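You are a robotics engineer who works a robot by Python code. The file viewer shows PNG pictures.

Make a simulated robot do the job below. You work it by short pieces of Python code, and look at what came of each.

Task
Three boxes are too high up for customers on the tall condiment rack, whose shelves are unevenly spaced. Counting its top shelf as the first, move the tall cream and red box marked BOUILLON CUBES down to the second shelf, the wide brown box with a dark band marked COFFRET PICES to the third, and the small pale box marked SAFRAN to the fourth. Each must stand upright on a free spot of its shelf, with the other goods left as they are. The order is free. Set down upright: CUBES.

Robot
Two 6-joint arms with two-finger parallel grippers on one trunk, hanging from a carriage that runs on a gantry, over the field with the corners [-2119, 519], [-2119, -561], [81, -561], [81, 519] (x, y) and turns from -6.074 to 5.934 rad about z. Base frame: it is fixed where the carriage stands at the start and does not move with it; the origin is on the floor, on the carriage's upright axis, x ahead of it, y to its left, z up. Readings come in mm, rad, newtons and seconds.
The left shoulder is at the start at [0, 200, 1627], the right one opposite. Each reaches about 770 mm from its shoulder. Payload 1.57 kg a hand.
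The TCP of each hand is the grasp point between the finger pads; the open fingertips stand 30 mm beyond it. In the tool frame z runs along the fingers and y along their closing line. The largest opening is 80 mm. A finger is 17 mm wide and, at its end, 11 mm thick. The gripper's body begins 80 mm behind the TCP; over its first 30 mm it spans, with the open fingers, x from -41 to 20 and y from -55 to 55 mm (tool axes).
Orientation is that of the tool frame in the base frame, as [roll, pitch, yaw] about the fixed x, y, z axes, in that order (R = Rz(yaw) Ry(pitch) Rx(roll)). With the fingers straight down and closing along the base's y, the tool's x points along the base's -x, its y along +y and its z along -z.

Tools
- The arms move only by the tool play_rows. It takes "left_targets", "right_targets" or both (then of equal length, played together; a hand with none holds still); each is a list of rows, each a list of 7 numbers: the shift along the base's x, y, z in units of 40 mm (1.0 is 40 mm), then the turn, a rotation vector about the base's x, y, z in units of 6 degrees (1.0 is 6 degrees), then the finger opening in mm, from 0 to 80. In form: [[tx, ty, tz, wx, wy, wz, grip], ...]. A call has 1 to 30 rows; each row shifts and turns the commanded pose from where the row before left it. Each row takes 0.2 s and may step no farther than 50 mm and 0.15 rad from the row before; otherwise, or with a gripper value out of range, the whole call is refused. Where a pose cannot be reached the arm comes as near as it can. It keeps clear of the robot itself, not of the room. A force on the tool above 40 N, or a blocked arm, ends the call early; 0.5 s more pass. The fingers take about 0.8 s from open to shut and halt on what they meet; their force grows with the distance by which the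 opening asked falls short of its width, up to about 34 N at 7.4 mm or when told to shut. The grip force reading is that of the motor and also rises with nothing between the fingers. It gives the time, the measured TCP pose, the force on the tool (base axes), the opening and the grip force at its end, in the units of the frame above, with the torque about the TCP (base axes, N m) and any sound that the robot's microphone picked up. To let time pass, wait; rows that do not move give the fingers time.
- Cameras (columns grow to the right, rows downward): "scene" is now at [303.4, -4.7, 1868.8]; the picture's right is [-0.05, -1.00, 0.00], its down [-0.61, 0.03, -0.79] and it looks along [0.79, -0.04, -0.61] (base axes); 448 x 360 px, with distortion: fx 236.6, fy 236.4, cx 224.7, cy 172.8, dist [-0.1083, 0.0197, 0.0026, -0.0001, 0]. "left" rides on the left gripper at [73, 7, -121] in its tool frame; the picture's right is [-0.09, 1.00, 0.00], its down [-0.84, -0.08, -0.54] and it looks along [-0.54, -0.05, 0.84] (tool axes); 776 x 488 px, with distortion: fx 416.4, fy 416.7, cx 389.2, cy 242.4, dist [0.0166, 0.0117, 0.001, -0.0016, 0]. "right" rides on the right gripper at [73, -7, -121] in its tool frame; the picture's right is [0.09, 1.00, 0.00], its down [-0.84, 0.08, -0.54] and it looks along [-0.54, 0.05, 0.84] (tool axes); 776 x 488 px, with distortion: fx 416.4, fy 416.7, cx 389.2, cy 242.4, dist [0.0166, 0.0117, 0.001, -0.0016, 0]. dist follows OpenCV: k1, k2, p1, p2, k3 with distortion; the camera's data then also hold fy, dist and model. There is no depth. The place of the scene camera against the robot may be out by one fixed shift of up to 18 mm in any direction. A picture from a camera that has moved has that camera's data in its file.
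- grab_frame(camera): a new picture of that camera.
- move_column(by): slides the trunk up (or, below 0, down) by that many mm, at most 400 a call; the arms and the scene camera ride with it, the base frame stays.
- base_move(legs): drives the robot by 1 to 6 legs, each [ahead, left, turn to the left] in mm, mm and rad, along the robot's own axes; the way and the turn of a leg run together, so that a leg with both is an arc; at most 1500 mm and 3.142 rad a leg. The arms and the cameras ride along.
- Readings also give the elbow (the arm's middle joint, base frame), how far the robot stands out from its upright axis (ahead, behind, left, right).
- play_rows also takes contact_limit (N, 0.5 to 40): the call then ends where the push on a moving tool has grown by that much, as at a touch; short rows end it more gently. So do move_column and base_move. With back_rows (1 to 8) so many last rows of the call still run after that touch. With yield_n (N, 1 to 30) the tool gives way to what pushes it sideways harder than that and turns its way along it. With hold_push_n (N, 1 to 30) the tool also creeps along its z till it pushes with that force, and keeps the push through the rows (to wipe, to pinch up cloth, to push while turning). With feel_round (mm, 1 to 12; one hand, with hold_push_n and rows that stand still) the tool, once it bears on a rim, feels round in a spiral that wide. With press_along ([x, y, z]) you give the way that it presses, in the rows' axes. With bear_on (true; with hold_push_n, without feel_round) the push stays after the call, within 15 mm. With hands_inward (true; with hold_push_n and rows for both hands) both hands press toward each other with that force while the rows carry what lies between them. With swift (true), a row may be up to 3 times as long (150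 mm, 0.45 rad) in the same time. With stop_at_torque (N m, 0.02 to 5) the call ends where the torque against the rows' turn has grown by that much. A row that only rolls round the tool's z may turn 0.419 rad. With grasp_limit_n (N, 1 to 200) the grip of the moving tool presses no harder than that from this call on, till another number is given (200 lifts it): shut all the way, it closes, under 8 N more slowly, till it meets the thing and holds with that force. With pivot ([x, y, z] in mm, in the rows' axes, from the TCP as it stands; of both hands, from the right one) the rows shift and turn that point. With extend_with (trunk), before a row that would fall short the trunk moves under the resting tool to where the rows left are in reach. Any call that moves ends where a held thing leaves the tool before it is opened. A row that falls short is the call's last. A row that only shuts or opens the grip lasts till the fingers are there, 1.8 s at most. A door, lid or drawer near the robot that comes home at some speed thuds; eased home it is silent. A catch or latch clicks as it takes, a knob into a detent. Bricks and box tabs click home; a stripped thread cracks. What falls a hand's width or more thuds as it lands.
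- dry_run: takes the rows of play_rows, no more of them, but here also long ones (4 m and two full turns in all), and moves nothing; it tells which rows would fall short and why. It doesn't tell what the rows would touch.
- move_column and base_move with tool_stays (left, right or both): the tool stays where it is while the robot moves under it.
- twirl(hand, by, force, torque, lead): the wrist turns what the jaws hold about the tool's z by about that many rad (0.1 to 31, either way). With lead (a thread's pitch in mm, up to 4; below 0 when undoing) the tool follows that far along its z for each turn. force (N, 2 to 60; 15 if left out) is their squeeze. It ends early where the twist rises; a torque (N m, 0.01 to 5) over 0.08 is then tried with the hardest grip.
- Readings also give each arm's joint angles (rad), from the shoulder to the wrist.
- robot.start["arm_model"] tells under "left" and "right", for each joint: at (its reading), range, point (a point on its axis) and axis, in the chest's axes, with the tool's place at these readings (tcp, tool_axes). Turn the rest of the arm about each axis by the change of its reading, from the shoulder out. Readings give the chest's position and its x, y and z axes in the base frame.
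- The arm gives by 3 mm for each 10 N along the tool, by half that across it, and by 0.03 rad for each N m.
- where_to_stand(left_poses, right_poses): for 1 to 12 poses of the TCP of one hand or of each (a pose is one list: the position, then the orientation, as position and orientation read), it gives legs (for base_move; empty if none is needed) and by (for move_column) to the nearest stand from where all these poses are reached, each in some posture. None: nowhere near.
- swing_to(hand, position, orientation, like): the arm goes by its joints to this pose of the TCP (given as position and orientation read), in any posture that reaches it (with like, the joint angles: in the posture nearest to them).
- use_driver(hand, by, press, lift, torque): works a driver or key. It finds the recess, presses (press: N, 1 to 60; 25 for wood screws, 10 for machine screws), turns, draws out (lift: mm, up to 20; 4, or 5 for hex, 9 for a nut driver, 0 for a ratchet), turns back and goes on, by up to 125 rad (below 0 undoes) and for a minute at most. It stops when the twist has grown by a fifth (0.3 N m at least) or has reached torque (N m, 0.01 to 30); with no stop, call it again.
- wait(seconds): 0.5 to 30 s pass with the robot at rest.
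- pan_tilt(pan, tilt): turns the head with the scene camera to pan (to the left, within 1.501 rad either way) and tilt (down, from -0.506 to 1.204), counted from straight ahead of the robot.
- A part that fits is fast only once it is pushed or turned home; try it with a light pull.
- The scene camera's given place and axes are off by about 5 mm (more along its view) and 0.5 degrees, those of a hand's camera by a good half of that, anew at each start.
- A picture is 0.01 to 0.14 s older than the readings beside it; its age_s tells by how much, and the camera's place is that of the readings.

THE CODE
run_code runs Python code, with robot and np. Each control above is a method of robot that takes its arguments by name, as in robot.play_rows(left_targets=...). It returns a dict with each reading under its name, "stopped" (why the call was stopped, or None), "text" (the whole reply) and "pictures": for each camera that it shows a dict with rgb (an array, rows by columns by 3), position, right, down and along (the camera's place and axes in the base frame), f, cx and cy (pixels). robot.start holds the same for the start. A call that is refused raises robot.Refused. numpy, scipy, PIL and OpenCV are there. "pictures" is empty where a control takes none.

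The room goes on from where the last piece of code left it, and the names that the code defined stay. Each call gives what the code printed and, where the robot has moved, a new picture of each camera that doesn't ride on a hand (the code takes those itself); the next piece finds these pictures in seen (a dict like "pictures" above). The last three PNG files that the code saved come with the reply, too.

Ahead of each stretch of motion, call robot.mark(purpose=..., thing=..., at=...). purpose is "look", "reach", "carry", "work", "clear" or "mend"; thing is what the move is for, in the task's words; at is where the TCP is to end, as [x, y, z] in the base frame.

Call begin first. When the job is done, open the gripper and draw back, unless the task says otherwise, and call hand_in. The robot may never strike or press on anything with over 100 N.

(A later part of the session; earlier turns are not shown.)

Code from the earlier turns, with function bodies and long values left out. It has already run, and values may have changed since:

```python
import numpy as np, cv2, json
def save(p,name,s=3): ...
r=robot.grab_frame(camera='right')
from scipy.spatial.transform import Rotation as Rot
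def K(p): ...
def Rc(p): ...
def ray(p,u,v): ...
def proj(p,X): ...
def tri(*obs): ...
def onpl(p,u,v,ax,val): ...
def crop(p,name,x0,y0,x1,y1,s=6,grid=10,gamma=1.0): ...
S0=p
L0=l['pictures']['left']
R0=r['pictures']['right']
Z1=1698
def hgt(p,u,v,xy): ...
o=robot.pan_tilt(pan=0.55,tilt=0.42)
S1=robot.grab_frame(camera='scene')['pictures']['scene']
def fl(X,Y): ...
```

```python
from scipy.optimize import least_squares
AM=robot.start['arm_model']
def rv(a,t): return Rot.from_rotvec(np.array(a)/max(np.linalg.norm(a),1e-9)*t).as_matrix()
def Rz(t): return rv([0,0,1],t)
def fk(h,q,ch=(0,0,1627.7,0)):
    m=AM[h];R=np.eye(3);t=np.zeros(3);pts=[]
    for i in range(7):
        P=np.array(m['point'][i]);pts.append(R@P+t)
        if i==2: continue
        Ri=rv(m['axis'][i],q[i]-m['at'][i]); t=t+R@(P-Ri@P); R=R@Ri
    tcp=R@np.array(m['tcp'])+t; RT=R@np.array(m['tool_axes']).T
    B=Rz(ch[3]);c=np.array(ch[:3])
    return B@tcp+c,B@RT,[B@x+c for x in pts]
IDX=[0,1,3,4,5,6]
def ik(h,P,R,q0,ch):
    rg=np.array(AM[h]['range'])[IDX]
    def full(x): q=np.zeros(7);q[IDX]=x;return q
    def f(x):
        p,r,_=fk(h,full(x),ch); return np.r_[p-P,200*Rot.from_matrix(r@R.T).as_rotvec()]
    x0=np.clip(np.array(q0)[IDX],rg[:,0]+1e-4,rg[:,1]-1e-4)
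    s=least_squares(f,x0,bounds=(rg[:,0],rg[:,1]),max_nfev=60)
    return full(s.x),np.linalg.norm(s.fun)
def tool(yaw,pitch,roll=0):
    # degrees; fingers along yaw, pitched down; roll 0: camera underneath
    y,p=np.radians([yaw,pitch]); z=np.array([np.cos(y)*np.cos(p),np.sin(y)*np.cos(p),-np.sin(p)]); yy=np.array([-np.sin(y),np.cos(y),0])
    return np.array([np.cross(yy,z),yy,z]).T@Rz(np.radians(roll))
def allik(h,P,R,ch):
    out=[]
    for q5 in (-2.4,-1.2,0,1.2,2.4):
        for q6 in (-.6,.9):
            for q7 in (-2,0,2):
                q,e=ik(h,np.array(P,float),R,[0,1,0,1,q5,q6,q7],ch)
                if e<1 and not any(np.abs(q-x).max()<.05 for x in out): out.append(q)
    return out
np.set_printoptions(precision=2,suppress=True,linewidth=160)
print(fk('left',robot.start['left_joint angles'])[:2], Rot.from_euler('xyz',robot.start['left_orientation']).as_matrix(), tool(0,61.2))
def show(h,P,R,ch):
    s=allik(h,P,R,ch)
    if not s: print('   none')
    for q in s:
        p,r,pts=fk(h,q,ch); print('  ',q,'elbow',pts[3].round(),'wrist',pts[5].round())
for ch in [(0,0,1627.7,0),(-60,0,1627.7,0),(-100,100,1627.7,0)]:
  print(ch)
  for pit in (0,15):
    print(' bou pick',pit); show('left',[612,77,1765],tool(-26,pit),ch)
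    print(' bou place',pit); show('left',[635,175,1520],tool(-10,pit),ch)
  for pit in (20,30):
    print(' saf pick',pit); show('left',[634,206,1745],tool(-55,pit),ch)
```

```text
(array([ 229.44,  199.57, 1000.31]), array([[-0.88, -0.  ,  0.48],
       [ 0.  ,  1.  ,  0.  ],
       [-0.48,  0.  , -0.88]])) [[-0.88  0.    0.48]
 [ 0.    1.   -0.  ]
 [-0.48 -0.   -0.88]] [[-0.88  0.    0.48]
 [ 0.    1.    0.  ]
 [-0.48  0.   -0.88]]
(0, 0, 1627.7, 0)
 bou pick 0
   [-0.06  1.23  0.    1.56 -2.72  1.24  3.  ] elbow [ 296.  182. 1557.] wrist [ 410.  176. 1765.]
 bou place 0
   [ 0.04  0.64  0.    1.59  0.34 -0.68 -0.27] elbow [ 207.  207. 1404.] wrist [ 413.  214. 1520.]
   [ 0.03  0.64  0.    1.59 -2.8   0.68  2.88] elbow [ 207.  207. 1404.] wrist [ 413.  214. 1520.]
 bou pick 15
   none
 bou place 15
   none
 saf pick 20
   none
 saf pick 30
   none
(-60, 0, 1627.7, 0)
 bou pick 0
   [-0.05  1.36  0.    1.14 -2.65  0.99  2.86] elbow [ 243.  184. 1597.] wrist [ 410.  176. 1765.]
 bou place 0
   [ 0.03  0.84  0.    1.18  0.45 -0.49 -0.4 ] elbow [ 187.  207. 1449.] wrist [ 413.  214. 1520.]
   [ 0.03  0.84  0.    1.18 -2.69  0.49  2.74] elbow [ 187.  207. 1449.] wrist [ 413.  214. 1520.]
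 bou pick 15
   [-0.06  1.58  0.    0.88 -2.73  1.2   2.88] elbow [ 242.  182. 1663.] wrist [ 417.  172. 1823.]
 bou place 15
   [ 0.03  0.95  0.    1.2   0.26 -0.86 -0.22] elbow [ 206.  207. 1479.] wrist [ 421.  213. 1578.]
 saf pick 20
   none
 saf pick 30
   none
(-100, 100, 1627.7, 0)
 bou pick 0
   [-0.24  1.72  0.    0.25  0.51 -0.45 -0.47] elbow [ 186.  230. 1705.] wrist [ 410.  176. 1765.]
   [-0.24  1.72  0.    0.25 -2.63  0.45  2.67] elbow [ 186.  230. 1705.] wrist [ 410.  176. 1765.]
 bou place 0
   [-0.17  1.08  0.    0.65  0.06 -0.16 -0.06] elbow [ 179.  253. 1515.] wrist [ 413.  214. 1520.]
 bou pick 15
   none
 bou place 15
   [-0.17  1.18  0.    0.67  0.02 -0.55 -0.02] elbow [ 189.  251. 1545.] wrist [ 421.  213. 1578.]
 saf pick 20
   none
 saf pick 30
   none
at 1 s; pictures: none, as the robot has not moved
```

```python
from scipy.interpolate import PchipInterpolator, CubicSpline
ST=o
def pose(h,st=None):
    st=st or ST
    return np.array(st[h+'_position'],float),Rot.from_euler('xyz',st[h+'_orientation']).as_matrix()
def chest(st=None):
    st=st or ST
    c=st['chest position'];a=st['chest axes'][0];return (c[0],c[1],c[2],np.arctan2(a[1],a[0]))
def torows(P0,R0,poses):
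    rows=[]
    for P,R,g in poses:
        rows.append([*((P-P0)/40),*(np.degrees(Rot.from_matrix(R@R0.T).as_rotvec())/6),float(g)]);P0,R0=P,R
    return [[float(x) for x in r] for r in rows]
def resample(dense,vmax=45,wmax=.135,ease=(True,True),n=None):
    # dense list of (P,R,g) -> rows at even pace with soft ends
    c=[0]
    for a,b in zip(dense[:-1],dense[1:]):
        c.append(c[-1]+max(np.linalg.norm(b[0]-a[0])/vmax,np.linalg.norm(Rot.from_matrix(b[1]@a[1].T).as_rotvec())/wmax,1e-6))
    c=np.array(c);T=c[-1]
    for m in range(1,200):
        w=np.ones(m)
        if ease[0]: w[0]=.45; 
        if ease[1]:
            w[-1]=.3
            if m>2: w[-2]=.65
        if (n is None and w.sum()>=T) or m==n: break
    s=np.cumsum(w)/w.sum()*T;out=[]
    for x in s:
        i=min(np.searchsorted(c,x,'right')-1,len(c)-2);f=(x-c[i])/(c[i+1]-c[i]);a,b=dense[i],dense[i+1]
        out.append((a[0]+f*(b[0]-a[0]),Rot.from_rotvec(f*Rot.from_matrix(b[1]@a[1].T).as_rotvec()).as_matrix()@a[1],a[2]+f*(b[2]-a[2])))
    return out
def track(h,poses,q,ch,pr=True):
    Q=[]
    for P,R,g in poses:
        q,e=ik(h,P,R,q,ch);Q.append(q);pts=fk(h,q,ch)[2]
        if pr: print(P.round(),'tip',(P+30*R[:,2]).round(),'q',q[IDX],'el',pts[3].round(),'wr',pts[5].round(),'ERR %.1f'%e if e>.5 else '')
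    return Q
def jpath(h,Q,ts,ch,g,P0=None,R0=None):
    sp=PchipInterpolator(ts,np.array(Q));out=[]
    p0,r0,_=fk(h,Q[0],ch)
    for t in np.linspace(0,1,300):
        p,r,_=fk(h,sp(t),ch)
        if P0 is not None:
            p=p+(1-t)*(P0-p0); r=Rot.from_rotvec((1-t)*Rot.from_matrix(R0@r0.T).as_rotvec()).as_matrix()@r
        out.append((p,r,g))
    return out
ch=chest()
dB=np.array([np.cos(np.radians(-26)),np.sin(np.radians(-26)),0])
GB=np.array([614.7,76.2,1765]);RB=tool(-26,0,180)
PRE=GB-110*dB+[0,0,8]
qe,e=ik('left',PRE,RB,[0,1.2,0,2,-2.7,1.5,0],ch);print(qe,e)
q0=np.array(ST['left_joint angles'])
Q=[q0,[0.02,-.33,0,1.8,-.05,0.1,0],[.05,-.05,0,2.15,-1.3,.55,0],[.07,.5,0,2.25,-2.35,1.05,0],qe]
P0,R0=pose('left')
path=resample(jpath('left',Q,[0,.2,.45,.72,1],ch,80,P0,R0),48,.145)
print(len(path));track('left',path,q0,ch)
rows=torows(P0,R0,path)
if len(rows)<=30: print(robot.dry_run(left_targets=rows)['text'])
```

```text
[ 0.08  1.16  0.    2.03 -2.61  1.61  0.02] 1.475478068255488e-12
33
[ 246.  200. 1011.] tip [262. 200. 985.] q [ 0.01 -0.35  1.48  0.01 -0.56 -0.01] el [ -73.  199. 1332.] wr [ 125.  200. 1201.] 
[ 277.  201. 1038.] tip [ 297.  201. 1015.] q [ 0.01 -0.35  1.52  0.01 -0.46 -0.01] el [ -73.  199. 1332.] wr [ 131.  200. 1209.] 
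[ 305.  202. 1069.] tip [ 328.  202. 1050.] q [ 0.01 -0.35  1.56  0.01 -0.36 -0.01] el [ -72.  199. 1332.] wr [ 136.  201. 1218.] 
[ 330.  203. 1104.] tip [ 355.  203. 1088.] q [ 0.01 -0.35  1.61  0.01 -0.27 -0.02] el [ -71.  198. 1332.] wr [ 142.  201. 1227.] 
[ 351.  204. 1142.] tip [ 379.  204. 1129.] q [ 0.01 -0.34  1.65  0.01 -0.17 -0.02] el [ -70.  198. 1331.] wr [ 148.  201. 1237.] 
[ 369.  205. 1182.] tip [ 397.  205. 1173.] q [ 0.02 -0.34  1.69  0.02 -0.08 -0.05] el [ -69.  198. 1331.] wr [ 153.  202. 1248.] 
[ 381.  206. 1224.] tip [ 411.  206. 1220.] q [ 0.02 -0.33  1.74 -0.39  0.01  0.35] el [ -67.  198. 1331.] wr [ 159.  202. 1259.] 
[ 390.  206. 1268.] tip [ 420.  207. 1268.] q [ 0.02 -0.33  1.79 -0.08  0.1   0.03] el [ -65.  198. 1330.] wr [ 165.  203. 1272.] 
[ 395.  205. 1312.] tip [ 424.  206. 1315.] q [ 0.03 -0.32  1.84 -0.11  0.17  0.02] el [ -62.  198. 1329.] wr [ 171.  204. 1285.] 
[ 398.  202. 1350.] tip [ 427.  201. 1357.] q [ 0.03 -0.3   1.88 -0.19  0.22  0.01] el [ -57.  198. 1328.] wr [ 179.  204. 1298.] 
[ 399.  195. 1382.] tip [ 427.  194. 1392.] q [ 0.03 -0.28  1.92 -0.28  0.26  0.01] el [ -51.  198. 1327.] wr [ 186.  205. 1311.] 
[ 399.  188. 1411.] tip [ 426.  185. 1423.] q [ 0.03 -0.26  1.96 -0.39  0.3   0.  ] el [ -45.  198. 1326.] wr [ 193.  206. 1323.] 
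[ 398.  178. 1436.] tip [ 425.  175. 1450.] q [ 0.04 -0.24  1.99 -0.5   0.33  0.  ] el [ -38.  198. 1325.] wr [ 199.  207. 1335.] 
[ 397.  168. 1458.] tip [ 422.  163. 1473.] q [ 0.04 -0.21  2.02 -0.62  0.36 -0.  ] el [ -31.  198. 1325.] wr [ 206.  207. 1346.] 
[ 395.  158. 1477.] tip [ 420.  151. 1493.] q [ 0.04 -0.19  2.04 -0.73  0.39 -0.  ] el [ -23.  198. 1324.] wr [ 211.  208. 1358.] 
[ 394.  147. 1494.] tip [ 418.  138. 1511.] q [ 0.04 -0.16  2.07 -0.85  0.42 -0.  ] el [ -15.  199. 1323.] wr [ 217.  209. 1369.] 
[ 393.  136. 1508.] tip [ 416.  126. 1525.] q [ 0.04 -0.13  2.09 -0.97  0.45 -0.  ] el [  -7.  199. 1323.] wr [ 223.  209. 1381.] 
[ 393.  125. 1520.] tip [ 415.  113. 1538.] q [ 0.05 -0.11  2.11 -1.09  0.48 -0.  ] el [   2.  199. 1323.] wr [ 229.  210. 1392.] 
[ 393.  114. 1531.] tip [ 414.  101. 1548.] q [ 0.05 -0.07  2.13 -1.21  0.52 -0.  ] el [  12.  200. 1323.] wr [ 234.  211. 1404.] 
[ 394.  102. 1539.] tip [ 415.   88. 1556.] q [ 0.05 -0.04  2.15 -1.33  0.57 -0.  ] el [  23.  201. 1324.] wr [ 241.  212. 1417.] 
[ 397.   92. 1547.] tip [ 417.   76. 1562.] q [ 0.05  0.    2.17 -1.45  0.61 -0.  ] el [  35.  201. 1325.] wr [ 248.  213. 1430.] 
[ 403.   84. 1553.] tip [ 422.   67. 1568.] q [ 0.06  0.05  2.18 -1.57  0.66 -0.  ] el [  48.  202. 1327.] wr [ 254.  214. 1444.] 
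[ 410.   78. 1559.] tip [ 429.   60. 1573.] q [ 0.06  0.1   2.19 -1.69  0.7  -0.  ] el [  63.  203. 1329.] wr [ 261.  215. 1459.] 
[ 419.   75. 1566.] tip [ 439.   57. 1578.] q [ 0.06  0.15  2.21 -1.81  0.75 -0.  ] el [  78.  204. 1333.] wr [ 268.  216. 1475.] 
[ 429.   75. 1574.] tip [ 450.   56. 1585.] q [ 0.06  0.21  2.22 -1.93  0.8  -0.  ] el [  95.  205. 1338.] wr [ 274.  217. 1493.] 
[ 441.   77. 1584.] tip [ 463.   59. 1593.] q [ 0.07  0.27  2.23 -2.05  0.85 -0.  ] el [ 113.  207. 1345.] wr [ 280.  218. 1513.] 
[ 454.   83. 1598.] tip [ 476.   64. 1606.] q [ 0.07  0.34  2.24 -2.17  0.92 -0.  ] el [ 133.  208. 1354.] wr [ 286.  219. 1535.] 
[ 467.   90. 1617.] tip [ 490.   72. 1625.] q [ 0.07  0.43  2.25 -2.29  0.99 -0.  ] el [ 157.  210. 1367.] wr [ 292.  220. 1562.] 
[ 479.   96. 1649.] tip [ 504.   80. 1655.] q [ 0.07  0.56  2.25 -2.39  1.11 -0.  ] el [ 190.  213. 1390.] wr [ 298.  221. 1601.] 
[ 496.  107. 1687.] tip [ 521.   91. 1691.] q [ 0.07  0.74  2.21 -2.5   1.26  0.  ] el [ 228.  216. 1426.] wr [ 306.  222. 1651.] 
[ 511.  119. 1729.] tip [ 537.  105. 1732.] q [ 0.07  0.94  2.13 -2.58  1.43  0.01] el [ 265.  219. 1477.] wr [ 312.  223. 1710.] 
[ 516.  124. 1759.] tip [ 543.  110. 1760.] q [ 0.08  1.09  2.06 -2.61  1.55  0.02] el [ 283.  221. 1517.] wr [ 314.  223. 1752.] 
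[ 516.  124. 1773.] tip [ 543.  111. 1773.] q [ 0.08  1.16  2.03 -2.61  1.61  0.02] el [ 290.  221. 1537.] wr [ 314.  223. 1773.]
at 1 s; pictures: none, as the robot has not moved
```

```python
PRE=GB-128*dB+[0,0,8]
qe,e=ik('left',PRE,RB,[0,1.2,0,2,-2.7,1.5,0],ch);print(qe,e)
Q=[q0,[0.02,-.33,0,1.8,-.4,0.05,0],[.06,-.03,0,2.15,-1.55,.6,0],[.09,.5,0,2.3,-2.35,1.15,0],qe]
path=resample(jpath('left',Q,[0,.2,.45,.72,1],ch,80,P0,R0),48,.148)
print(len(path));track('left',path,q0,ch)
rows=torows(P0,R0,path)
if len(rows)<=30: print(robot.dry_run(left_targets=rows))
```

```text
[ 0.11  1.15  0.    2.09 -2.58  1.66  0.06] 2.573910120874491e-13
31
[ 246.  201. 1011.] tip [262. 201. 986.] q [ 0.01 -0.35  1.48 -0.   -0.56 -0.01] el [ -73.  199. 1332.] wr [ 125.  200. 1201.] 
[ 277.  205. 1039.] tip [ 297.  205. 1016.] q [ 0.01 -0.35  1.53 -0.03 -0.47 -0.01] el [ -72.  199. 1332.] wr [ 131.  200. 1210.] 
[ 306.  208. 1070.] tip [ 328.  209. 1050.] q [ 0.01 -0.35  1.57 -0.07 -0.38 -0.01] el [ -72.  199. 1332.] wr [ 137.  201. 1220.] 
[ 330.  211. 1104.] tip [ 355.  212. 1088.] q [ 0.01 -0.35  1.61 -0.12 -0.29 -0.01] el [ -71.  199. 1331.] wr [ 143.  201. 1229.] 
[ 351.  212. 1140.] tip [ 378.  213. 1127.] q [ 0.01 -0.34  1.66 -0.17 -0.2  -0.02] el [ -70.  198. 1331.] wr [ 149.  201. 1239.] 
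[ 367.  211. 1178.] tip [ 396.  212. 1168.] q [ 0.02 -0.34  1.7  -0.22 -0.12 -0.03] el [ -69.  198. 1331.] wr [ 154.  202. 1249.] 
[ 380.  209. 1216.] tip [ 409.  210. 1210.] q [ 0.02 -0.33  1.74 -0.24 -0.04 -0.07] el [ -67.  198. 1331.] wr [ 159.  202. 1260.] 
[ 389.  204. 1253.] tip [ 418.  204. 1251.] q [ 0.02 -0.33  1.79 -0.44  0.04  0.05] el [ -66.  198. 1330.] wr [ 164.  203. 1271.] 
[ 394.  198. 1290.] tip [ 424.  197. 1291.] q [ 0.03 -0.32  1.83 -0.48  0.11  0.01] el [ -63.  198. 1330.] wr [ 170.  204. 1282.] 
[ 399.  191. 1324.] tip [ 429.  189. 1328.] q [ 0.03 -0.3   1.87 -0.57  0.17  0.01] el [ -58.  198. 1329.] wr [ 176.  204. 1293.] 
[ 402.  182. 1355.] tip [ 431.  179. 1362.] q [ 0.03 -0.28  1.9  -0.66  0.22  0.  ] el [ -52.  198. 1328.] wr [ 184.  205. 1306.] 
[ 404.  172. 1384.] tip [ 432.  168. 1393.] q [ 0.04 -0.26  1.94 -0.76  0.27 -0.  ] el [ -46.  198. 1326.] wr [ 192.  206. 1318.] 
[ 405.  162. 1410.] tip [ 432.  156. 1421.] q [ 0.04 -0.24  1.97 -0.87  0.31 -0.  ] el [ -38.  198. 1325.] wr [ 199.  207. 1331.] 
[ 405.  151. 1434.] tip [ 432.  144. 1446.] q [ 0.04 -0.21  2.   -0.98  0.36 -0.  ] el [ -29.  198. 1324.] wr [ 207.  208. 1344.] 
[ 405.  140. 1455.] tip [ 431.  131. 1468.] q [ 0.05 -0.18  2.03 -1.09  0.4  -0.  ] el [ -20.  198. 1324.] wr [ 214.  209. 1358.] 
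[ 405.  129. 1473.] tip [ 429.  118. 1487.] q [ 0.05 -0.15  2.06 -1.2   0.44 -0.  ] el [ -11.  199. 1323.] wr [ 222.  210. 1371.] 
[ 405.  118. 1490.] tip [ 429.  106. 1503.] q [ 0.05 -0.11  2.09 -1.31  0.49 -0.01] el [  -0.  199. 1323.] wr [ 229.  212. 1386.] 
[ 406.  108. 1504.] tip [ 428.   94. 1517.] q [ 0.06 -0.07  2.12 -1.42  0.54 -0.01] el [  11.  200. 1323.] wr [ 235.  213. 1401.] 
[ 407.   98. 1516.] tip [ 429.   82. 1529.] q [ 0.06 -0.03  2.14 -1.53  0.59 -0.  ] el [  24.  201. 1324.] wr [ 242.  214. 1416.] 
[ 409.   88. 1526.] tip [ 431.   71. 1539.] q [ 0.06  0.01  2.17 -1.64  0.66 -0.  ] el [  38.  202. 1325.] wr [ 249.  215. 1433.] 
[ 413.   81. 1537.] tip [ 434.   63. 1548.] q [ 0.07  0.06  2.19 -1.75  0.72 -0.  ] el [  53.  203. 1328.] wr [ 256.  217. 1450.] 
[ 419.   77. 1547.] tip [ 440.   58. 1557.] q [ 0.07  0.12  2.22 -1.86  0.78 -0.  ] el [  70.  204. 1331.] wr [ 262.  218. 1470.] 
[ 427.   76. 1559.] tip [ 448.   57. 1568.] q [ 0.08  0.18  2.24 -1.98  0.85 -0.  ] el [  88.  206. 1336.] wr [ 268.  220. 1491.] 
[ 436.   78. 1572.] tip [ 458.   59. 1580.] q [ 0.08  0.25  2.26 -2.09  0.92 -0.  ] el [ 108.  208. 1343.] wr [ 273.  221. 1514.] 
[ 447.   83. 1589.] tip [ 469.   65. 1596.] q [ 0.08  0.34  2.28 -2.2   1.   -0.  ] el [ 131.  210. 1353.] wr [ 277.  223. 1539.] 
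[ 458.   91. 1612.] tip [ 482.   73. 1618.] q [ 0.09  0.44  2.3  -2.3   1.09 -0.  ] el [ 159.  213. 1368.] wr [ 282.  224. 1570.] 
[ 470.  100. 1645.] tip [ 495.   83. 1650.] q [ 0.09  0.59  2.29 -2.4   1.22  0.  ] el [ 195.  218. 1394.] wr [ 287.  226. 1612.] 
[ 486.  113. 1686.] tip [ 511.   98. 1689.] q [ 0.1   0.77  2.26 -2.49  1.38  0.01] el [ 234.  223. 1434.] wr [ 294.  228. 1664.] 
[ 497.  126. 1730.] tip [ 523.  112. 1731.] q [ 0.1   0.96  2.19 -2.56  1.53  0.03] el [ 267.  227. 1482.] wr [ 298.  230. 1718.] 
[ 500.  131. 1759.] tip [ 527.  118. 1760.] q [ 0.1   1.09  2.13 -2.58  1.62  0.05] el [ 283.  229. 1518.] wr [ 298.  231. 1755.] 
[ 500.  132. 1773.] tip [ 527.  119. 1773.] q [ 0.11  1.15  2.09 -2.58  1.66  0.06] el [ 289.  230. 1536.] wr [ 297.  231. 1773.]
at 1 s; pictures: none, as the robot has not moved
```

```python
dense=jpath('left',Q,[0,.2,.45,.72,1],ch,80,P0,R0)
path=resample(dense,49,.149,ease=(False,True))
print(len(path))
rows=torows(P0,R0,path)
a=np.array(rows);print(np.linalg.norm(a[:,:3],axis=1).max()*40,np.radians(np.linalg.norm(a[:,3:6],axis=1).max()*6))
print(robot.dry_run(left_targets=rows))
```

```text
30
47.69433813118794 0.14519326163051735
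{'stopped': None, 'text': 'every row is in reach', 'every row is in reach': '', 'pictures': {}}
at 1 s; pictures: scene
```

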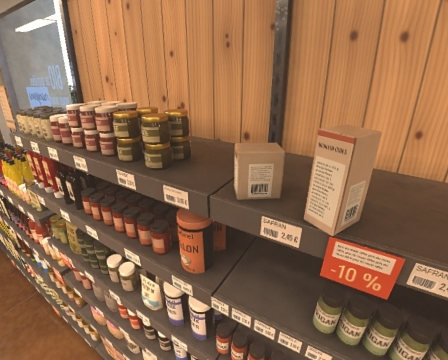

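```python
robot.mark(purpose='reach',thing='BOUILLON CUBES box',at=[float(x) for x in GB])
ST=robot.play_rows(left_targets=rows)
print(ST['text'])
L1=robot.grab_frame(camera='left')['pictures']['left']
S2=robot.grab_frame(camera='scene')['pictures']['scene']
print({k:v for k,v in L1.items() if k!='rgb'})
save(L1,'a.png',2);save(S2,'b.png',3)
```

```text
t: 8.1
left_position: [497.5, 130.5, 1772.8]
left_orientation: [0.524, -1.568, 2.162]
left_wrist_force: [0.2, -0.1, 0.2]
left_wrist_torque: [0.0, -0.02, 0.01]
left_opening: 80.2
left_gripper_force: 0.1
left_joint angles: [0.103, 1.152, 0.0, 2.1, -2.58, 1.662, 0.061]
left_elbow: [289.0, 230.5, 1536.0]
right_position: [360.8, -220.1, 998.9]
right_orientation: [-3.14, 0.0, 3.141]
right_wrist_force: [0.7, -0.8, 0.2]
right_wrist_torque: [-0.01, 0.01, -0.06]
right_opening: 80.2
right_gripper_force: 0.0
right_joint angles: [0.058, 0.553, 0.0, 0.407, 0.0, -0.96, -0.058]
right_elbow: [187.7, -208.7, 1387.8]
left joints allow a turn about the tool's z of: [2.967, -2.793]
trunk travel left (down, up): [-627.0, 9.0]
robot x, y, heading: [-0.3, -2.5, 0.001]
stands out: [548.0, 94.0, 278.0, 275.0]
chest position: [0.3, -0.2, 1627.7]
chest axes: [[1.0, 0.0, 0.0], [0.0, 1.0, 0.0], [0.0, 0.0, 1.0]]
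head pan, tilt: [0.552, 0.421]
{'position': array([ 385.3,  178.7, 1846.7]), 'right': array([-0.44, -0.89, -0.09]), 'down': array([-0.45,  0.3 , -0.84]), 'along': array([ 0.78, -0.33, -0.54]), 'f': 416.4, 'cx': 389.2, 'cy': 242.4, 'fy': 416.7, 'dist': array([ 0.02,  0.01,  0.  , -0.  ,  0.  ]), 'model': 'radial', 'age_s': 0.034}
at 8 s; pictures: scene, a.png, b.png
```

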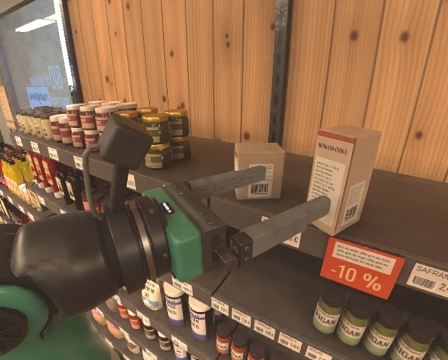

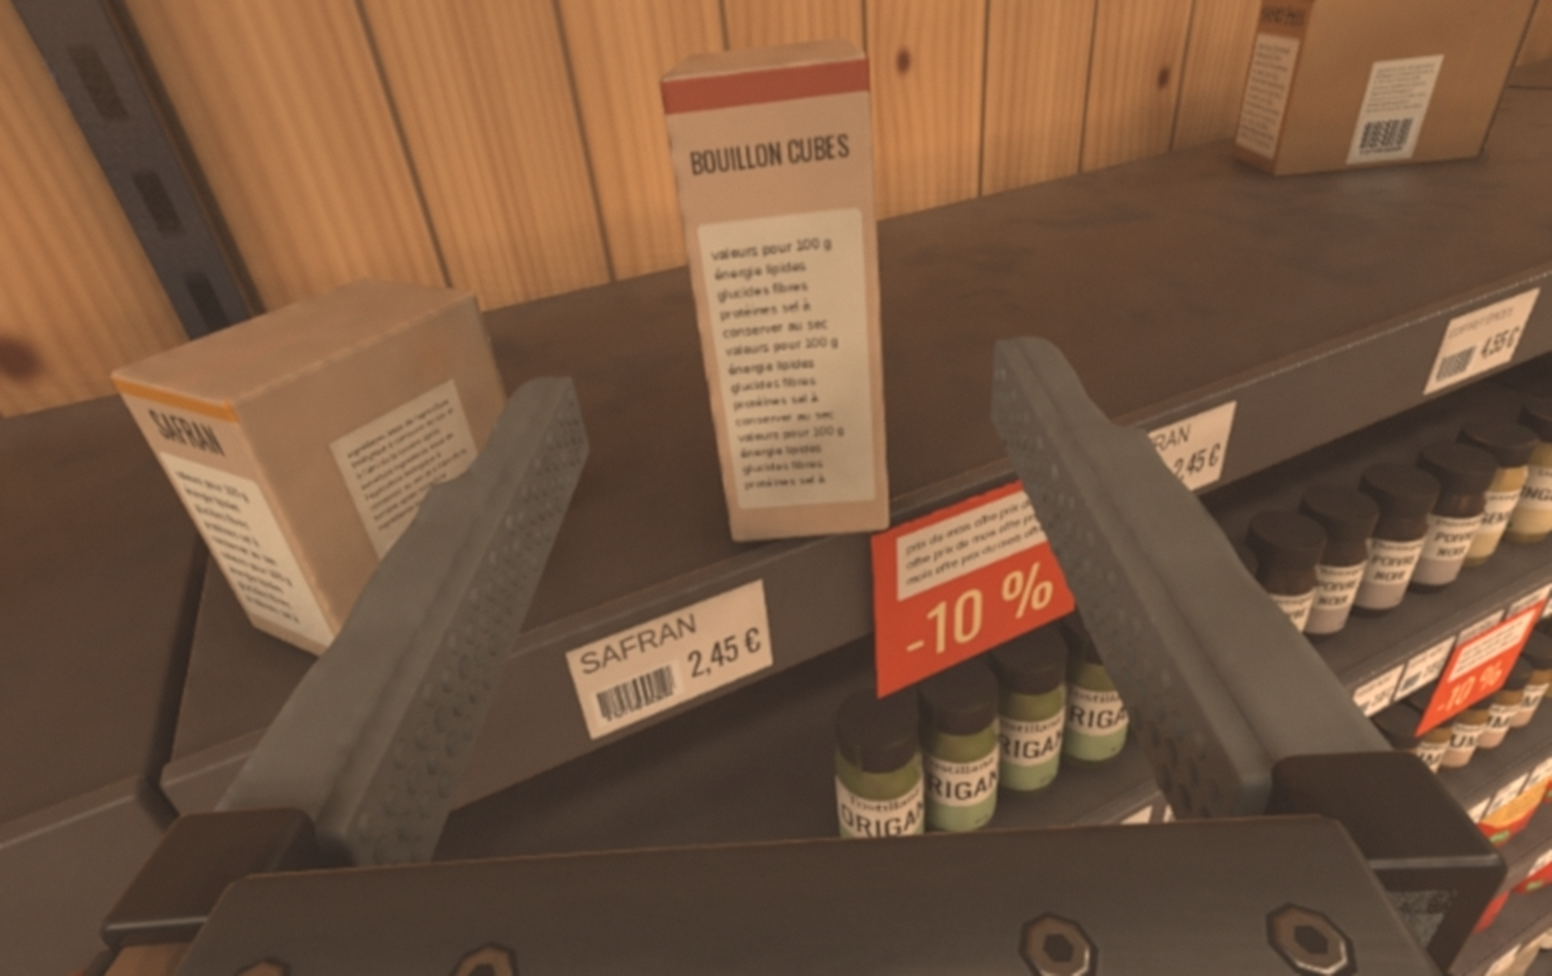

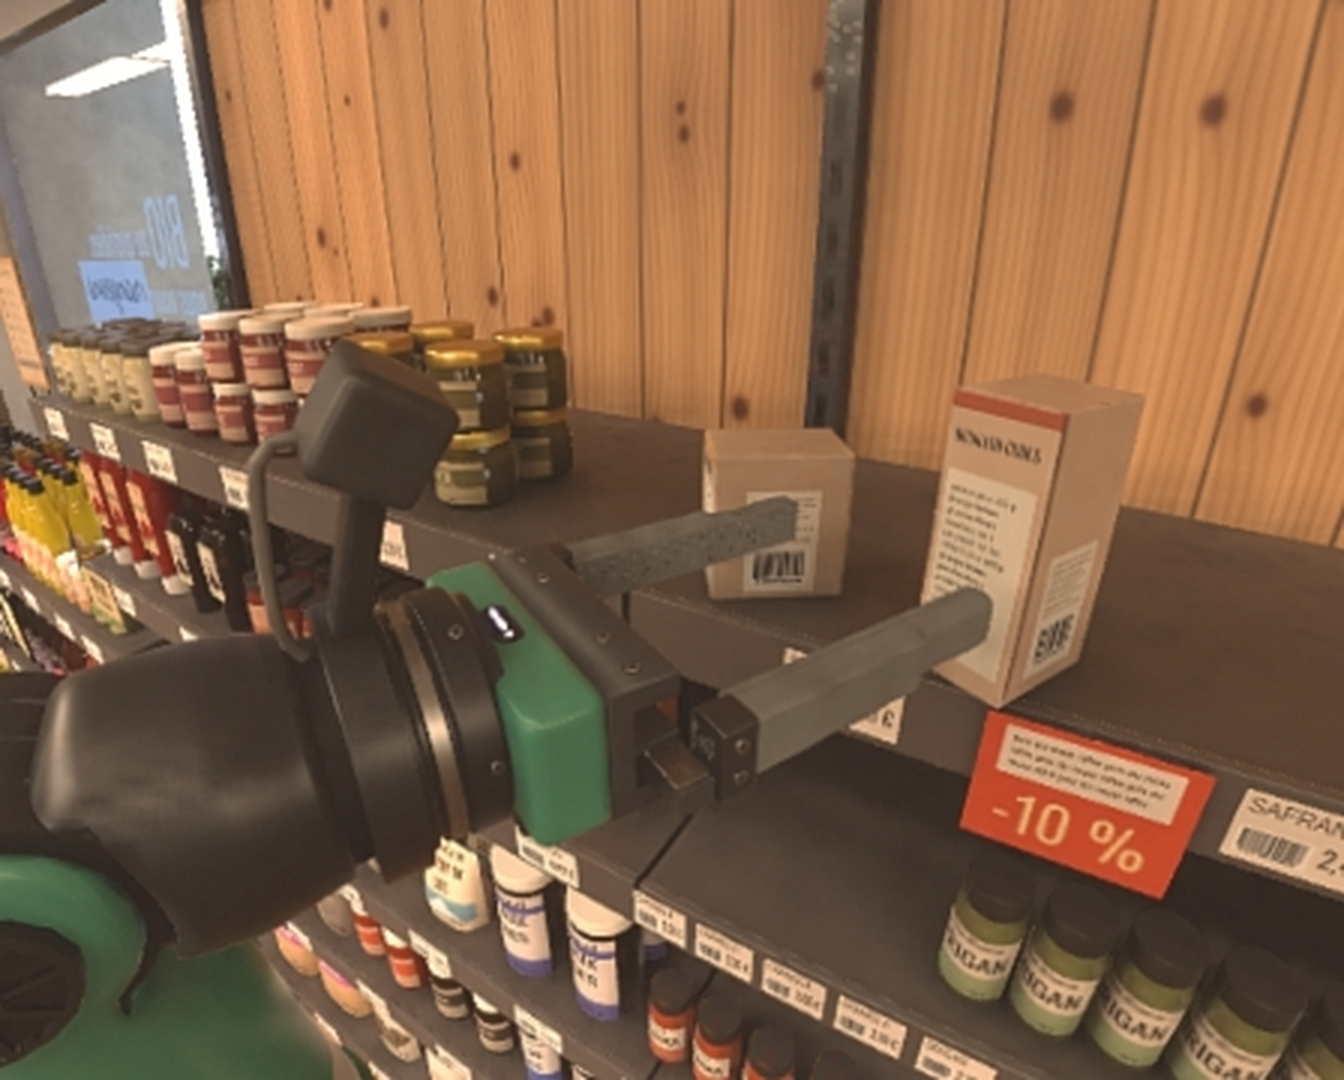

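```python
CAMS={'S0':(S0,'s'),'S1':(S1,'s'),'S2':(S2,'s'),'L0':(L0,'l'),'L1':(L1,'l'),'R0':(R0,'r')}
def h2(X,Y): return (X/2-.25,Y/2-.25)
OBS=[]
def ob(name,**k):
    for c,uv in k.items(): OBS.append((name,c,np.array(uv,float)))
# box corner: (box, along(-1 near,+1 far), side(+1 left,-1 right), top)
ob(('B',-1,1,0),S0=(132.8,144.5),S1=(303.2,218.5),L1=h2(732,541))
ob(('B',-1,-1,0),S0=(161.2,151.7),S1=(332.7,235.7),L1=h2(889,529))
ob(('B',1,-1,0),S0=(186.5,130.7),S1=(358.8,220.2))
ob(('B',-1,1,1),S0=(110.8,44.5),S1=(317.7,129),L1=h2(662,80))
ob(('B',-1,-1,1),S0=(146.2,45),S1=(355.5,137.3),L1=h2(868,56))
ob(('B',1,-1,1),S0=(178.2,37.5),S1=(381,131),L1=h2(850,39))
ob(('S',-1,-1,0),S0=(60.2,148.2),S1=(236.7,199.2))
ob(('S',1,-1,0),S0=(108.8,132.5),S1=(280,197.5))
ob(('S',-1,1,0),L1=h2(254,626))
ob(('S',-1,-1,1),S0=(36.7,94),S1=(237.8,152),L1=h2(235,402))
ob(('S',1,-1,1),S0=(93,81.5),S1=(284.3,151.2),L1=h2(474,292))
ob(('S',-1,1,1),S0=(34.5,85.8),S1=(234.7,142.8),L1=h2(111,375))
ob(('S',1,1,1),S0=(85.8,74.3),S1=(276.3,142.3),L1=h2(362,279))
ob(('C',1,1,0),S0=(375.7,99),L1=h2(1275,175))
ob(('C',-1,1,0),S0=(435.7,110.8),L1=h2(1481,157))
ob(('C',1,-1,0),L1=h2(1233,155))
ob(('C',1,1,1),S0=(392.7,49.5)); ob(('C',1,-1,1),S0=(387.7,44.8))
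ob('f_a',S0=(90.2,155.5),S1=(261.2,215.5),L1=h2(566,653))
ob('f_b',S0=(133.2,154.3),S1=(301.7,227.8),L1=h2(762,579))
ob('f_c',S0=(138.5,174.5),S1=(298.5,247.7),L1=h2(773,663))
ob('f_d',S0=(97.8,175.8),S1=(259.7,234.3),L1=h2(591,739))
ob('redTL',S0=(159.8,152.8),S1=(328.8,236.2),L1=h2(871,535))
ob('redBL',S0=(166.8,192.3),S1=(320.3,274.5),L1=h2(878,697))
ob('f_e',S0=(361.2,148.5),L1=h2(1451,319)); ob('f_f',S0=(397.2,148.2),L1=h2(1540,289))
ob('f_g',S0=(388.3,167.3),L1=h2(1510,365)); ob('f_h',S0=(354.2,167.7),L1=h2(1424,394))
ob('c_a',S0=(407.7,74.5),L1=h2(1372,62)); ob('c_b',S0=(428.2,77.8),L1=h2(1443,55)); ob('c_c',S0=(416.3,105.7),L1=h2(1412,157)); ob('c_d',S0=(397,101.2),L1=h2(1347,164))
ob('f_4a',L0=(147.3,319.2),R0=(473.3,394.8)); ob('f_4b',L0=(114.5,294.2),R0=(412.5,357.5)); ob('f_4c',L0=(29,328.2),R0=(301.3,383.8)); ob('f_4d',L0=fl(869,364),R0=fl(56,144))
ob('red4',L0=(427,226),S0=(159,349.5)); ob('red4b',L0=(510,283),S0=(131.5,342.5))
Pl,Rl=pose('left')
KNOWN={'tipL':Pl+Rl@[0,-45,29],'tipR':Pl+Rl@[0,45,29]}
ob('tipL',S2=(794/3-.33,517/3-.33)); ob('tipR',S2=(984/3-.33,610/3-.33))
BOX0={'B':[614.7,76.2,-26,67,49,131],'S':[634,206,-55,72,48,81],'C':[765,-421,63,122,44,104]}
def corner(b,k,z):
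    x,y,a,d,w,h=b;a=np.radians(a);return np.array([x+k[1]*d/2*np.cos(a)-k[2]*w/2*np.sin(a),y+k[1]*d/2*np.sin(a)+k[2]*w/2*np.cos(a),z+h*k[3]])
def fix(p,c):
    q=dict(p);R=Rc(p);R2=R@Rot.from_rotvec(np.radians(c[3:6])).as_matrix()
    q['position']=p['position']+R@c[:3]+(c[6:9] if len(c)>6 else 0);q['right'],q['down'],q['along']=R2.T;return q
def bundle():
    names=sorted({n for n,_,_ in OBS if isinstance(n,str) and n not in KNOWN})
    X0=[tri(*[(CAMS[c][0],*uv) for m,c,uv in OBS if m==n])[0] for n in names]
    x0=np.r_[np.zeros(21),1698,580,0,BOX0['B'],BOX0['S'],BOX0['C'],np.ravel(X0)]
    def un(x): return {'s':x[:9],'l':x[9:15],'r':x[15:21]},x[21:24],dict(B=x[24:30],S=x[30:36],C=x[36:42]),dict(zip(names,x[42:].reshape(-1,3)))
    def f(x):
        cal,sh,bx,pt=un(x);cs={k:fix(p,cal[t]) for k,(p,t) in CAMS.items()};r=[]
        for n,c,uv in OBS:
            X=corner(bx[n[0]],n,sh[0]) if not isinstance(n,str) else KNOWN.get(n,pt.get(n))
            r+=list((proj(cs[c],X)[0]-uv)/(1.5 if n in KNOWN else .6 if isinstance(n,str) else 1.))
        for n in names:
            if n.startswith('f_'): r.append((pt[n][0]-sh[1]-sh[2]*pt[n][1]/1000)/1.)
        r+=list(cal['s']/[3,3,4,.35,.35,.35,8,8,8])+list(cal['l']/[1.7,1.7,2.5,.2,.2,.2])+list(cal['r']/[1.7,1.7,2.5,.2,.2,.2])
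        return np.array(r)
    s=least_squares(f,x0,loss='soft_l1',f_scale=2)
    cov=np.linalg.pinv(s.jac.T@s.jac);sd=np.sqrt(np.diag(cov))
    cal,sh,bx,pt=un(s.x);print('cost',s.cost,'cal',cal);print('shelf',sh,sd[21:24]);
    for i,k in enumerate('BSC'): print(k,bx[k],sd[24+6*i:30+6*i])
    rr=s.fun[:2*len(OBS)].reshape(-1,2)
    for (n,c,uv),e in zip(OBS,rr):
        if np.abs(e).max()>2: print(' res',n,c,e)
    return cal,sh,bx,pt
CAL,SH,BX,PT=bundle()
print({k:v.round() for k,v in PT.items()})
```

```text
Traceback (most recent call last):
  File "code13", line 47, in bundle
    X0=[tri(*[(CAMS[c][0],*uv) for m,c,uv in OBS if m==n])[0] for n in names]
        ~~~^^^^^^^^^^^^^^^^^^^^^^^^^^^^^^^^^^^^^^^^^^^^^^^
  File "code2", line 14, in tri
    o,d=ray(p,u,v);M=np.eye(3)-np.outer(d,d);A+=M;b+=M@o
        ~~~^^^^^^^
  File "code2", line 6, in ray
    n=cv2.undistortPointsIter(np.array([[[u,v]]],float),K(p),np.array(p['dist'],float),None,None,(3,100,1e-9))[0,0]
                                                        ~^^^
  File "code2", line 3, in K
    def K(p): return np.array([[p['f'],0,p['cx']],[0,p.get('fy',p['f']),p['cy']],[0,0,1.]])
                                ~^^^^^
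IndexError: only integers, slices (`:`), ellipsis (`...`), numpy.newaxis (`None`) and integer or boolean arrays are valid indices
at 8 s; pictures: none, as the robot has not moved
```

```python
CAMS['R0']=(r['pictures']['right'],'r')
CAL,SH,BX,PT=bundle()
print({k:v.round() for k,v in PT.items()})
```

```text
cost 27.504471491646477 cal {'s': array([ -0.62,  -1.19,   6.56,   0.25,   0.71,   0.25, -11.75,   0.63,  -3.92]), 'l': array([-1.05,  0.51,  1.82,  0.35, -0.11, -0.03]), 'r': array([ 0.79, -0.94, -1.42,  0.06,  0.1 , -0.09])}
shelf [1688.07  579.53   -1.2 ] [1.93 1.96 3.6 ]
B [615.95  73.4  -25.59  66.52  49.83 135.13] [2.42 0.98 0.55 1.57 0.74 1.46]
S [637.93 206.34 -54.07  73.52  49.67  83.35] [2.73 1.24 0.54 0.94 1.05 0.98]
C [ 781.1  -447.1    61.81  127.22   69.22  107.34] [4.18 6.19 1.34 2.26 4.63 1.89]
 res ('B', -1, -1, 1) L1 [2.19 1.47]
{'c_a': array([ 765., -419., 1751.]), 'c_b': array([ 743., -452., 1751.]), 'c_c': array([ 742., -452., 1691.]), 'c_d': array([ 761., -416., 1691.]), 'f_4a': array([ 580., -127.,  891.]), 'f_4b': array([ 580., -178.,  854.]), 'f_4c': array([ 580., -273.,  891.]), 'f_4d': array([580., 114., 891.]), 'f_a': array([ 579.,  170., 1683.]), 'f_b': array([ 579.,  108., 1683.]), 'f_c': array([ 579.,  108., 1647.]), 'f_d': array([ 579.,  171., 1647.]), 'f_e': array([ 580., -227., 1684.]), 'f_f': array([ 580., -290., 1682.]), 'f_g': array([ 580., -291., 1644.]), 'f_h': array([ 580., -228., 1647.]), 'red4': array([576., 227., 792.]), 'red4b': array([579., 319., 878.]), 'redBL': array([ 577.,   70., 1613.]), 'redTL': array([ 577.,   70., 1686.])}
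at 8 s; pictures: none, as the robot has not moved
```

```python
def spline(keys,n=200):
    # keys: (P,R,g); smooth path through them
    t=[0]
    for a,b in zip(keys[:-1],keys[1:]): t.append(t[-1]+max(np.linalg.norm(b[0]-a[0]),200*np.linalg.norm(Rot.from_matrix(b[1]@a[1].T).as_rotvec()),1))
    t=np.array(t);Rm=keys[0][1]
    V=np.array([np.r_[k[0],Rot.from_matrix(k[1]@Rm.T).as_rotvec(),k[2]] for k in keys])
    sp=PchipInterpolator(t,V)
    return [(v[:3],Rot.from_rotvec(v[3:6]).as_matrix()@Rm,float(np.clip(v[6],0,80))) for v in sp(np.linspace(0,t[-1],n))]
def A(*x): return np.array(x,float)
def play(h,path,**kw):
    global ST
    P,R=pose(h);rows=torows(P,R,path)
    ST=robot.play_rows(**{h+'_targets':rows},**kw);rep(h);return ST
def rep(h):
    P,R=pose(h);z=R[:,2]
    print('t',ST['t'],'stopped',ST['stopped'],h,P,'yaw %.1f pitch %.1f roll %.1f'%(np.degrees(np.arctan2(z[1],z[0])),-np.degrees(np.arcsin(z[2])),np.degrees(np.arcsin(R[2,1]))),'F',ST[h+'_wrist_force'],'T',ST[h+'_wrist_torque'],'open',ST[h+'_opening'],'grip',ST[h+'_gripper_force'],'q',ST[h+'_joint angles'],[ (k,v) for k,v in ST.items() if 'sound' in k or 'heard' in k])
def shot(c): return robot.grab_frame(camera=c)['pictures'][c]
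GB=A(616,73.4,1760);RB=tool(-25.6,0,180)
Pl,Rl=pose('left')
path=resample(spline([(Pl,Rl,80),(GB,RB,80)]),40)
track('left',path,ST['left_joint angles'],chest())
play('left',path)
L2=shot('left');save(L2,'a.png',1)
```

```text
[ 513.  123. 1771.] tip [ 540.  110. 1771.] q [ 0.07  1.15  2.04 -2.61  1.61  0.03] el [ 290.  220. 1534.] wr [ 311.  222. 1771.] 
[ 548.  106. 1767.] tip [ 575.   93. 1767.] q [ 0.01  1.16  1.89 -2.67  1.49 -0.04] el [ 291.  204. 1536.] wr [ 346.  204. 1767.] 
[ 583.   89. 1764.] tip [ 610.   76. 1764.] q [-0.03  1.18  1.73 -2.71  1.35 -0.1 ] el [ 293.  190. 1543.] wr [ 380.  187. 1763.] 
[ 606.   78. 1761.] tip [ 633.   65. 1761.] q [-0.06  1.2   1.61 -2.73  1.26 -0.13] el [ 294.  182. 1550.] wr [ 403.  176. 1761.] 
[ 616.   73. 1760.] tip [ 643.   60. 1760.] q [-0.07  1.22  1.55 -2.74  1.22 -0.15] el [ 295.  179. 1554.] wr [ 413.  171. 1760.] 
t 9.7 stopped None left [ 617.7   74.8 1757.4] yaw -25.8 pitch 0.2 roll -0.1 F [0.7, 0.0, 0.9] T [0.03, 0.0, 0.03] open 80.2 grip 0.1 q [-0.063, 1.218, 0.0, 1.532, -2.728, 1.215, -0.157] []
at 10 s; pictures: scene, a.png
```

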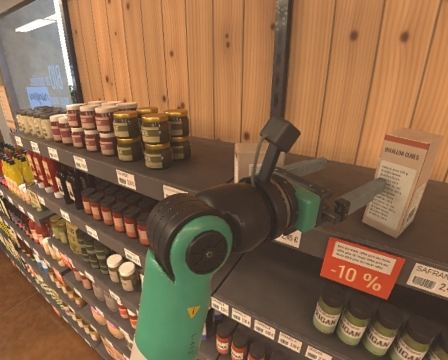

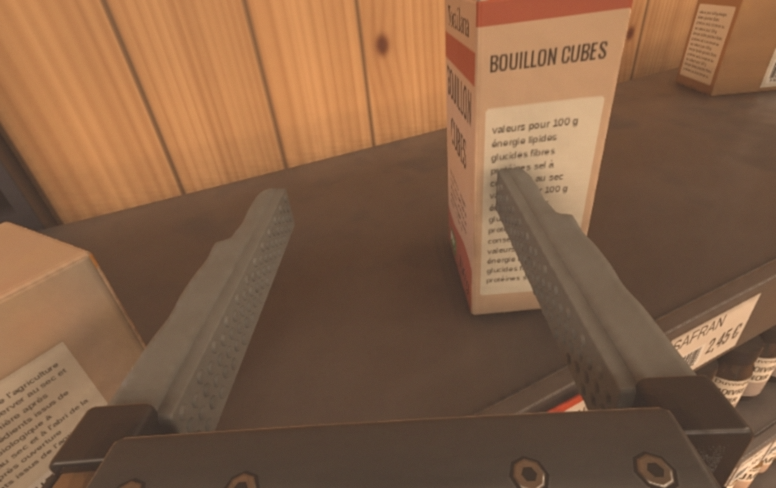

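```python
print(ST['text'])
S3=shot('scene');L3=shot('left')
crop(S3,'a.png',290,110,448,260,7)
crop(L3,'b.png',400,0,776,340,3,20)
print(np.abs(L3['rgb'].astype(int)-L2['rgb']).mean())
```

```text
t: 9.7
left_position: [617.7, 74.8, 1757.4]
left_orientation: [-2.606, -1.566, -0.986]
left_wrist_force: [0.7, 0.0, 0.9]
left_wrist_torque: [0.03, 0.0, 0.03]
left_opening: 80.2
left_gripper_force: 0.1
left_joint angles: [-0.063, 1.218, 0.0, 1.532, -2.728, 1.215, -0.157]
left_elbow: [297.5, 178.6, 1553.5]
right_position: [360.8, -220.1, 998.9]
right_orientation: [-3.14, 0.0, 3.141]
right_wrist_force: [-0.2, -0.1, 0.5]
right_wrist_torque: [0.01, -0.03, 0.0]
right_opening: 80.2
right_gripper_force: 0.0
right_joint angles: [0.058, 0.553, 0.0, 0.407, 0.0, -0.96, -0.058]
right_elbow: [187.7, -208.7, 1387.8]
left joints allow a turn about the tool's z of: [2.793, -3.142]
trunk travel left (down, up): [-627.0, 9.0]
robot x, y, heading: [-0.3, -2.5, 0.001]
stands out: [668.0, 94.0, 267.0, 275.0]
chest position: [0.3, -0.2, 1627.7]
chest axes: [[1.0, 0.0, 0.0], [0.0, 1.0, 0.0], [0.0, 0.0, 1.0]]
head pan, tilt: [0.552, 0.421]
7.340276604134979
at 10 s; pictures: a.png, b.png
```

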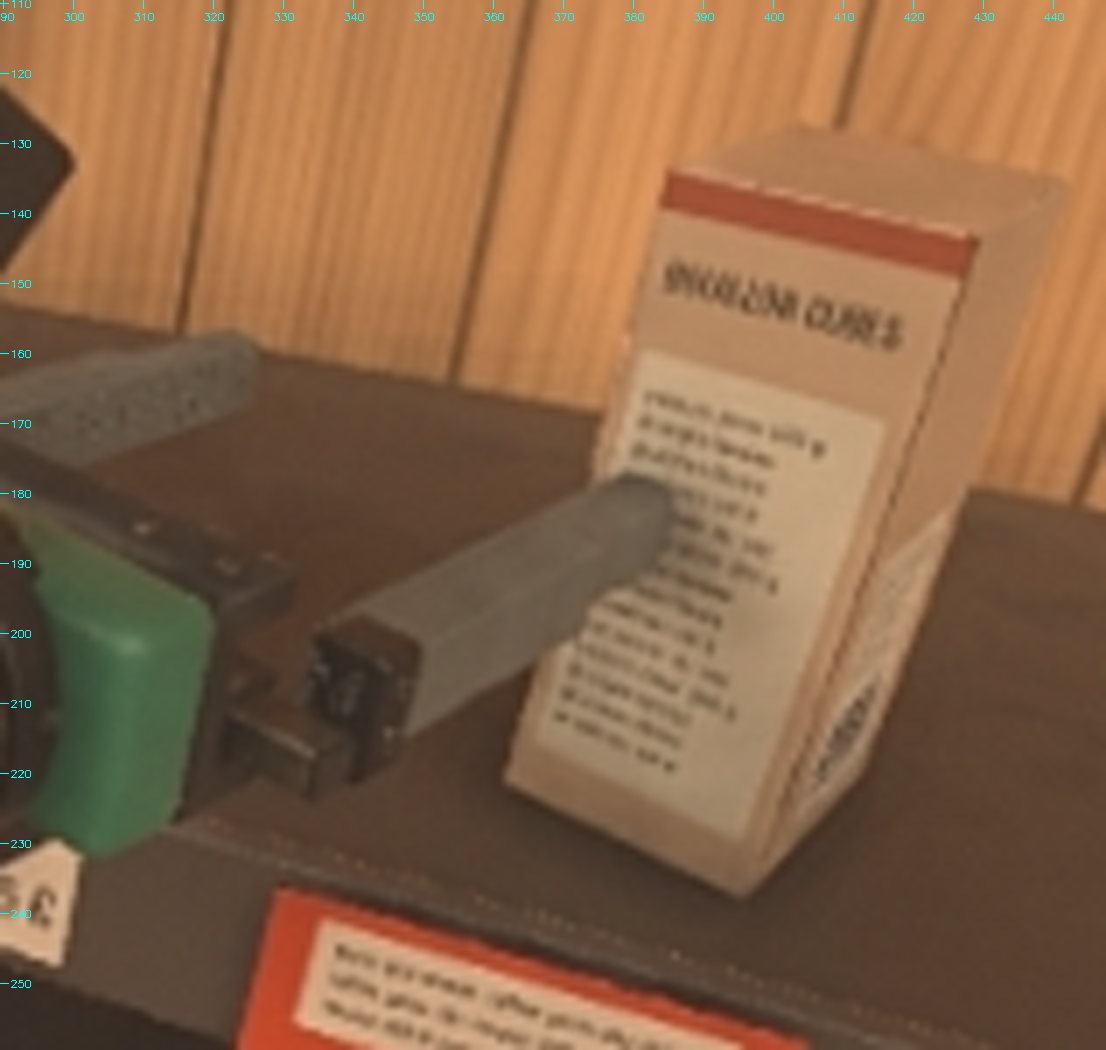

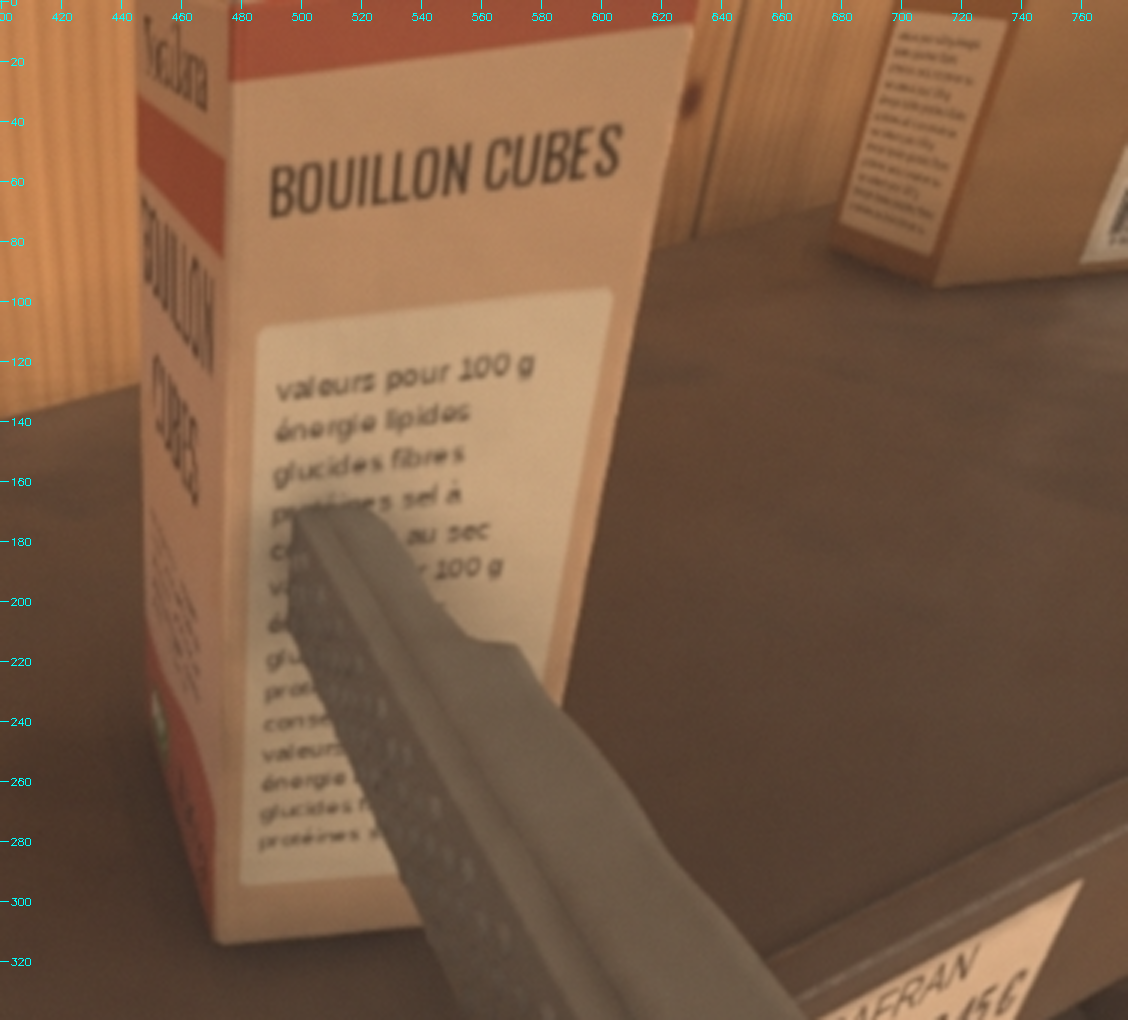

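```python
def C(p,t): return fix(p,CAL[t])
def fitbox(obs,dims,x0,full=False,z=None):
    d,w,h=dims
    def pts(x,k):
        R=Rz(np.radians(x[2]))
        if full: R=R@Rot.from_euler('xy',x[4:6],degrees=True).as_matrix()
        return A(x[0],x[1],x[3] if (full or z is None) else z)+R@A(k[0]*d/2,k[1]*w/2,k[2]*h)
    def f(x): return np.concatenate([proj(c,pts(x,k))[0]-uv for c,k,uv in obs])
    s=least_squares(f,np.r_[x0,0,0] if full else x0);print(s.x,'res',s.fun.round(1));return s.x
s3=C(S3,'s');l3=C(L3,'l')
obs=[(s3,(-1,1,0),(361.5,220.8)),(s3,(-1,-1,0),(395.9,237.9)),(s3,(1,-1,0),(412.4,219.5)),(s3,(-1,1,1),(385.1,133.9)),(s3,(-1,-1,1),(429.6,143.5)),(s3,(1,-1,1),(442.5,135.2)),(s3,(1,1,1),(403.8,126.9)),
(l3,(-1,1,0),(472.2,314.8)),(l3,(-1,1,.935),(475.8,26.8)),(l3,(-1,-1,.935),(630.8,7.8))]
x=fitbox(obs,BX['B'][3:],[650,0,-26,1688],True)
x=fitbox(obs,BX['B'][3:],[650,0,-26,1688])
Pl,Rl=pose('left');print('box centre in tool',Rl.T@(A(x[0],x[1],Pl[2])-Pl),'shift',x[:2]-BX['B'][:2])
```

```text
[ 652.99   -4.42  -23.24 1687.38   -0.08   -0.22] res [ 0.   1.1  0.3  0.9 -0.3  1.4  0.2 -1.3  0.1 -0.9  0.2 -0.5 -1.  -0.2 -0.5 -0.6  0.1  0.2  0.2  0.2]
[ 652.85   -4.28  -23.24 1687.25] res [-0.1  1.1  0.2  0.9 -0.5  1.6  0.4 -1.3  0.3 -0.9  0.3 -0.3 -0.9 -0.1 -0.6 -0.4  0.2 -0.  -0.   0.2]
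box centre in tool [ 0.41 55.89 66.07] shift [ 36.9  -77.68]
at 10 s; pictures: none, as the robot has not moved
```

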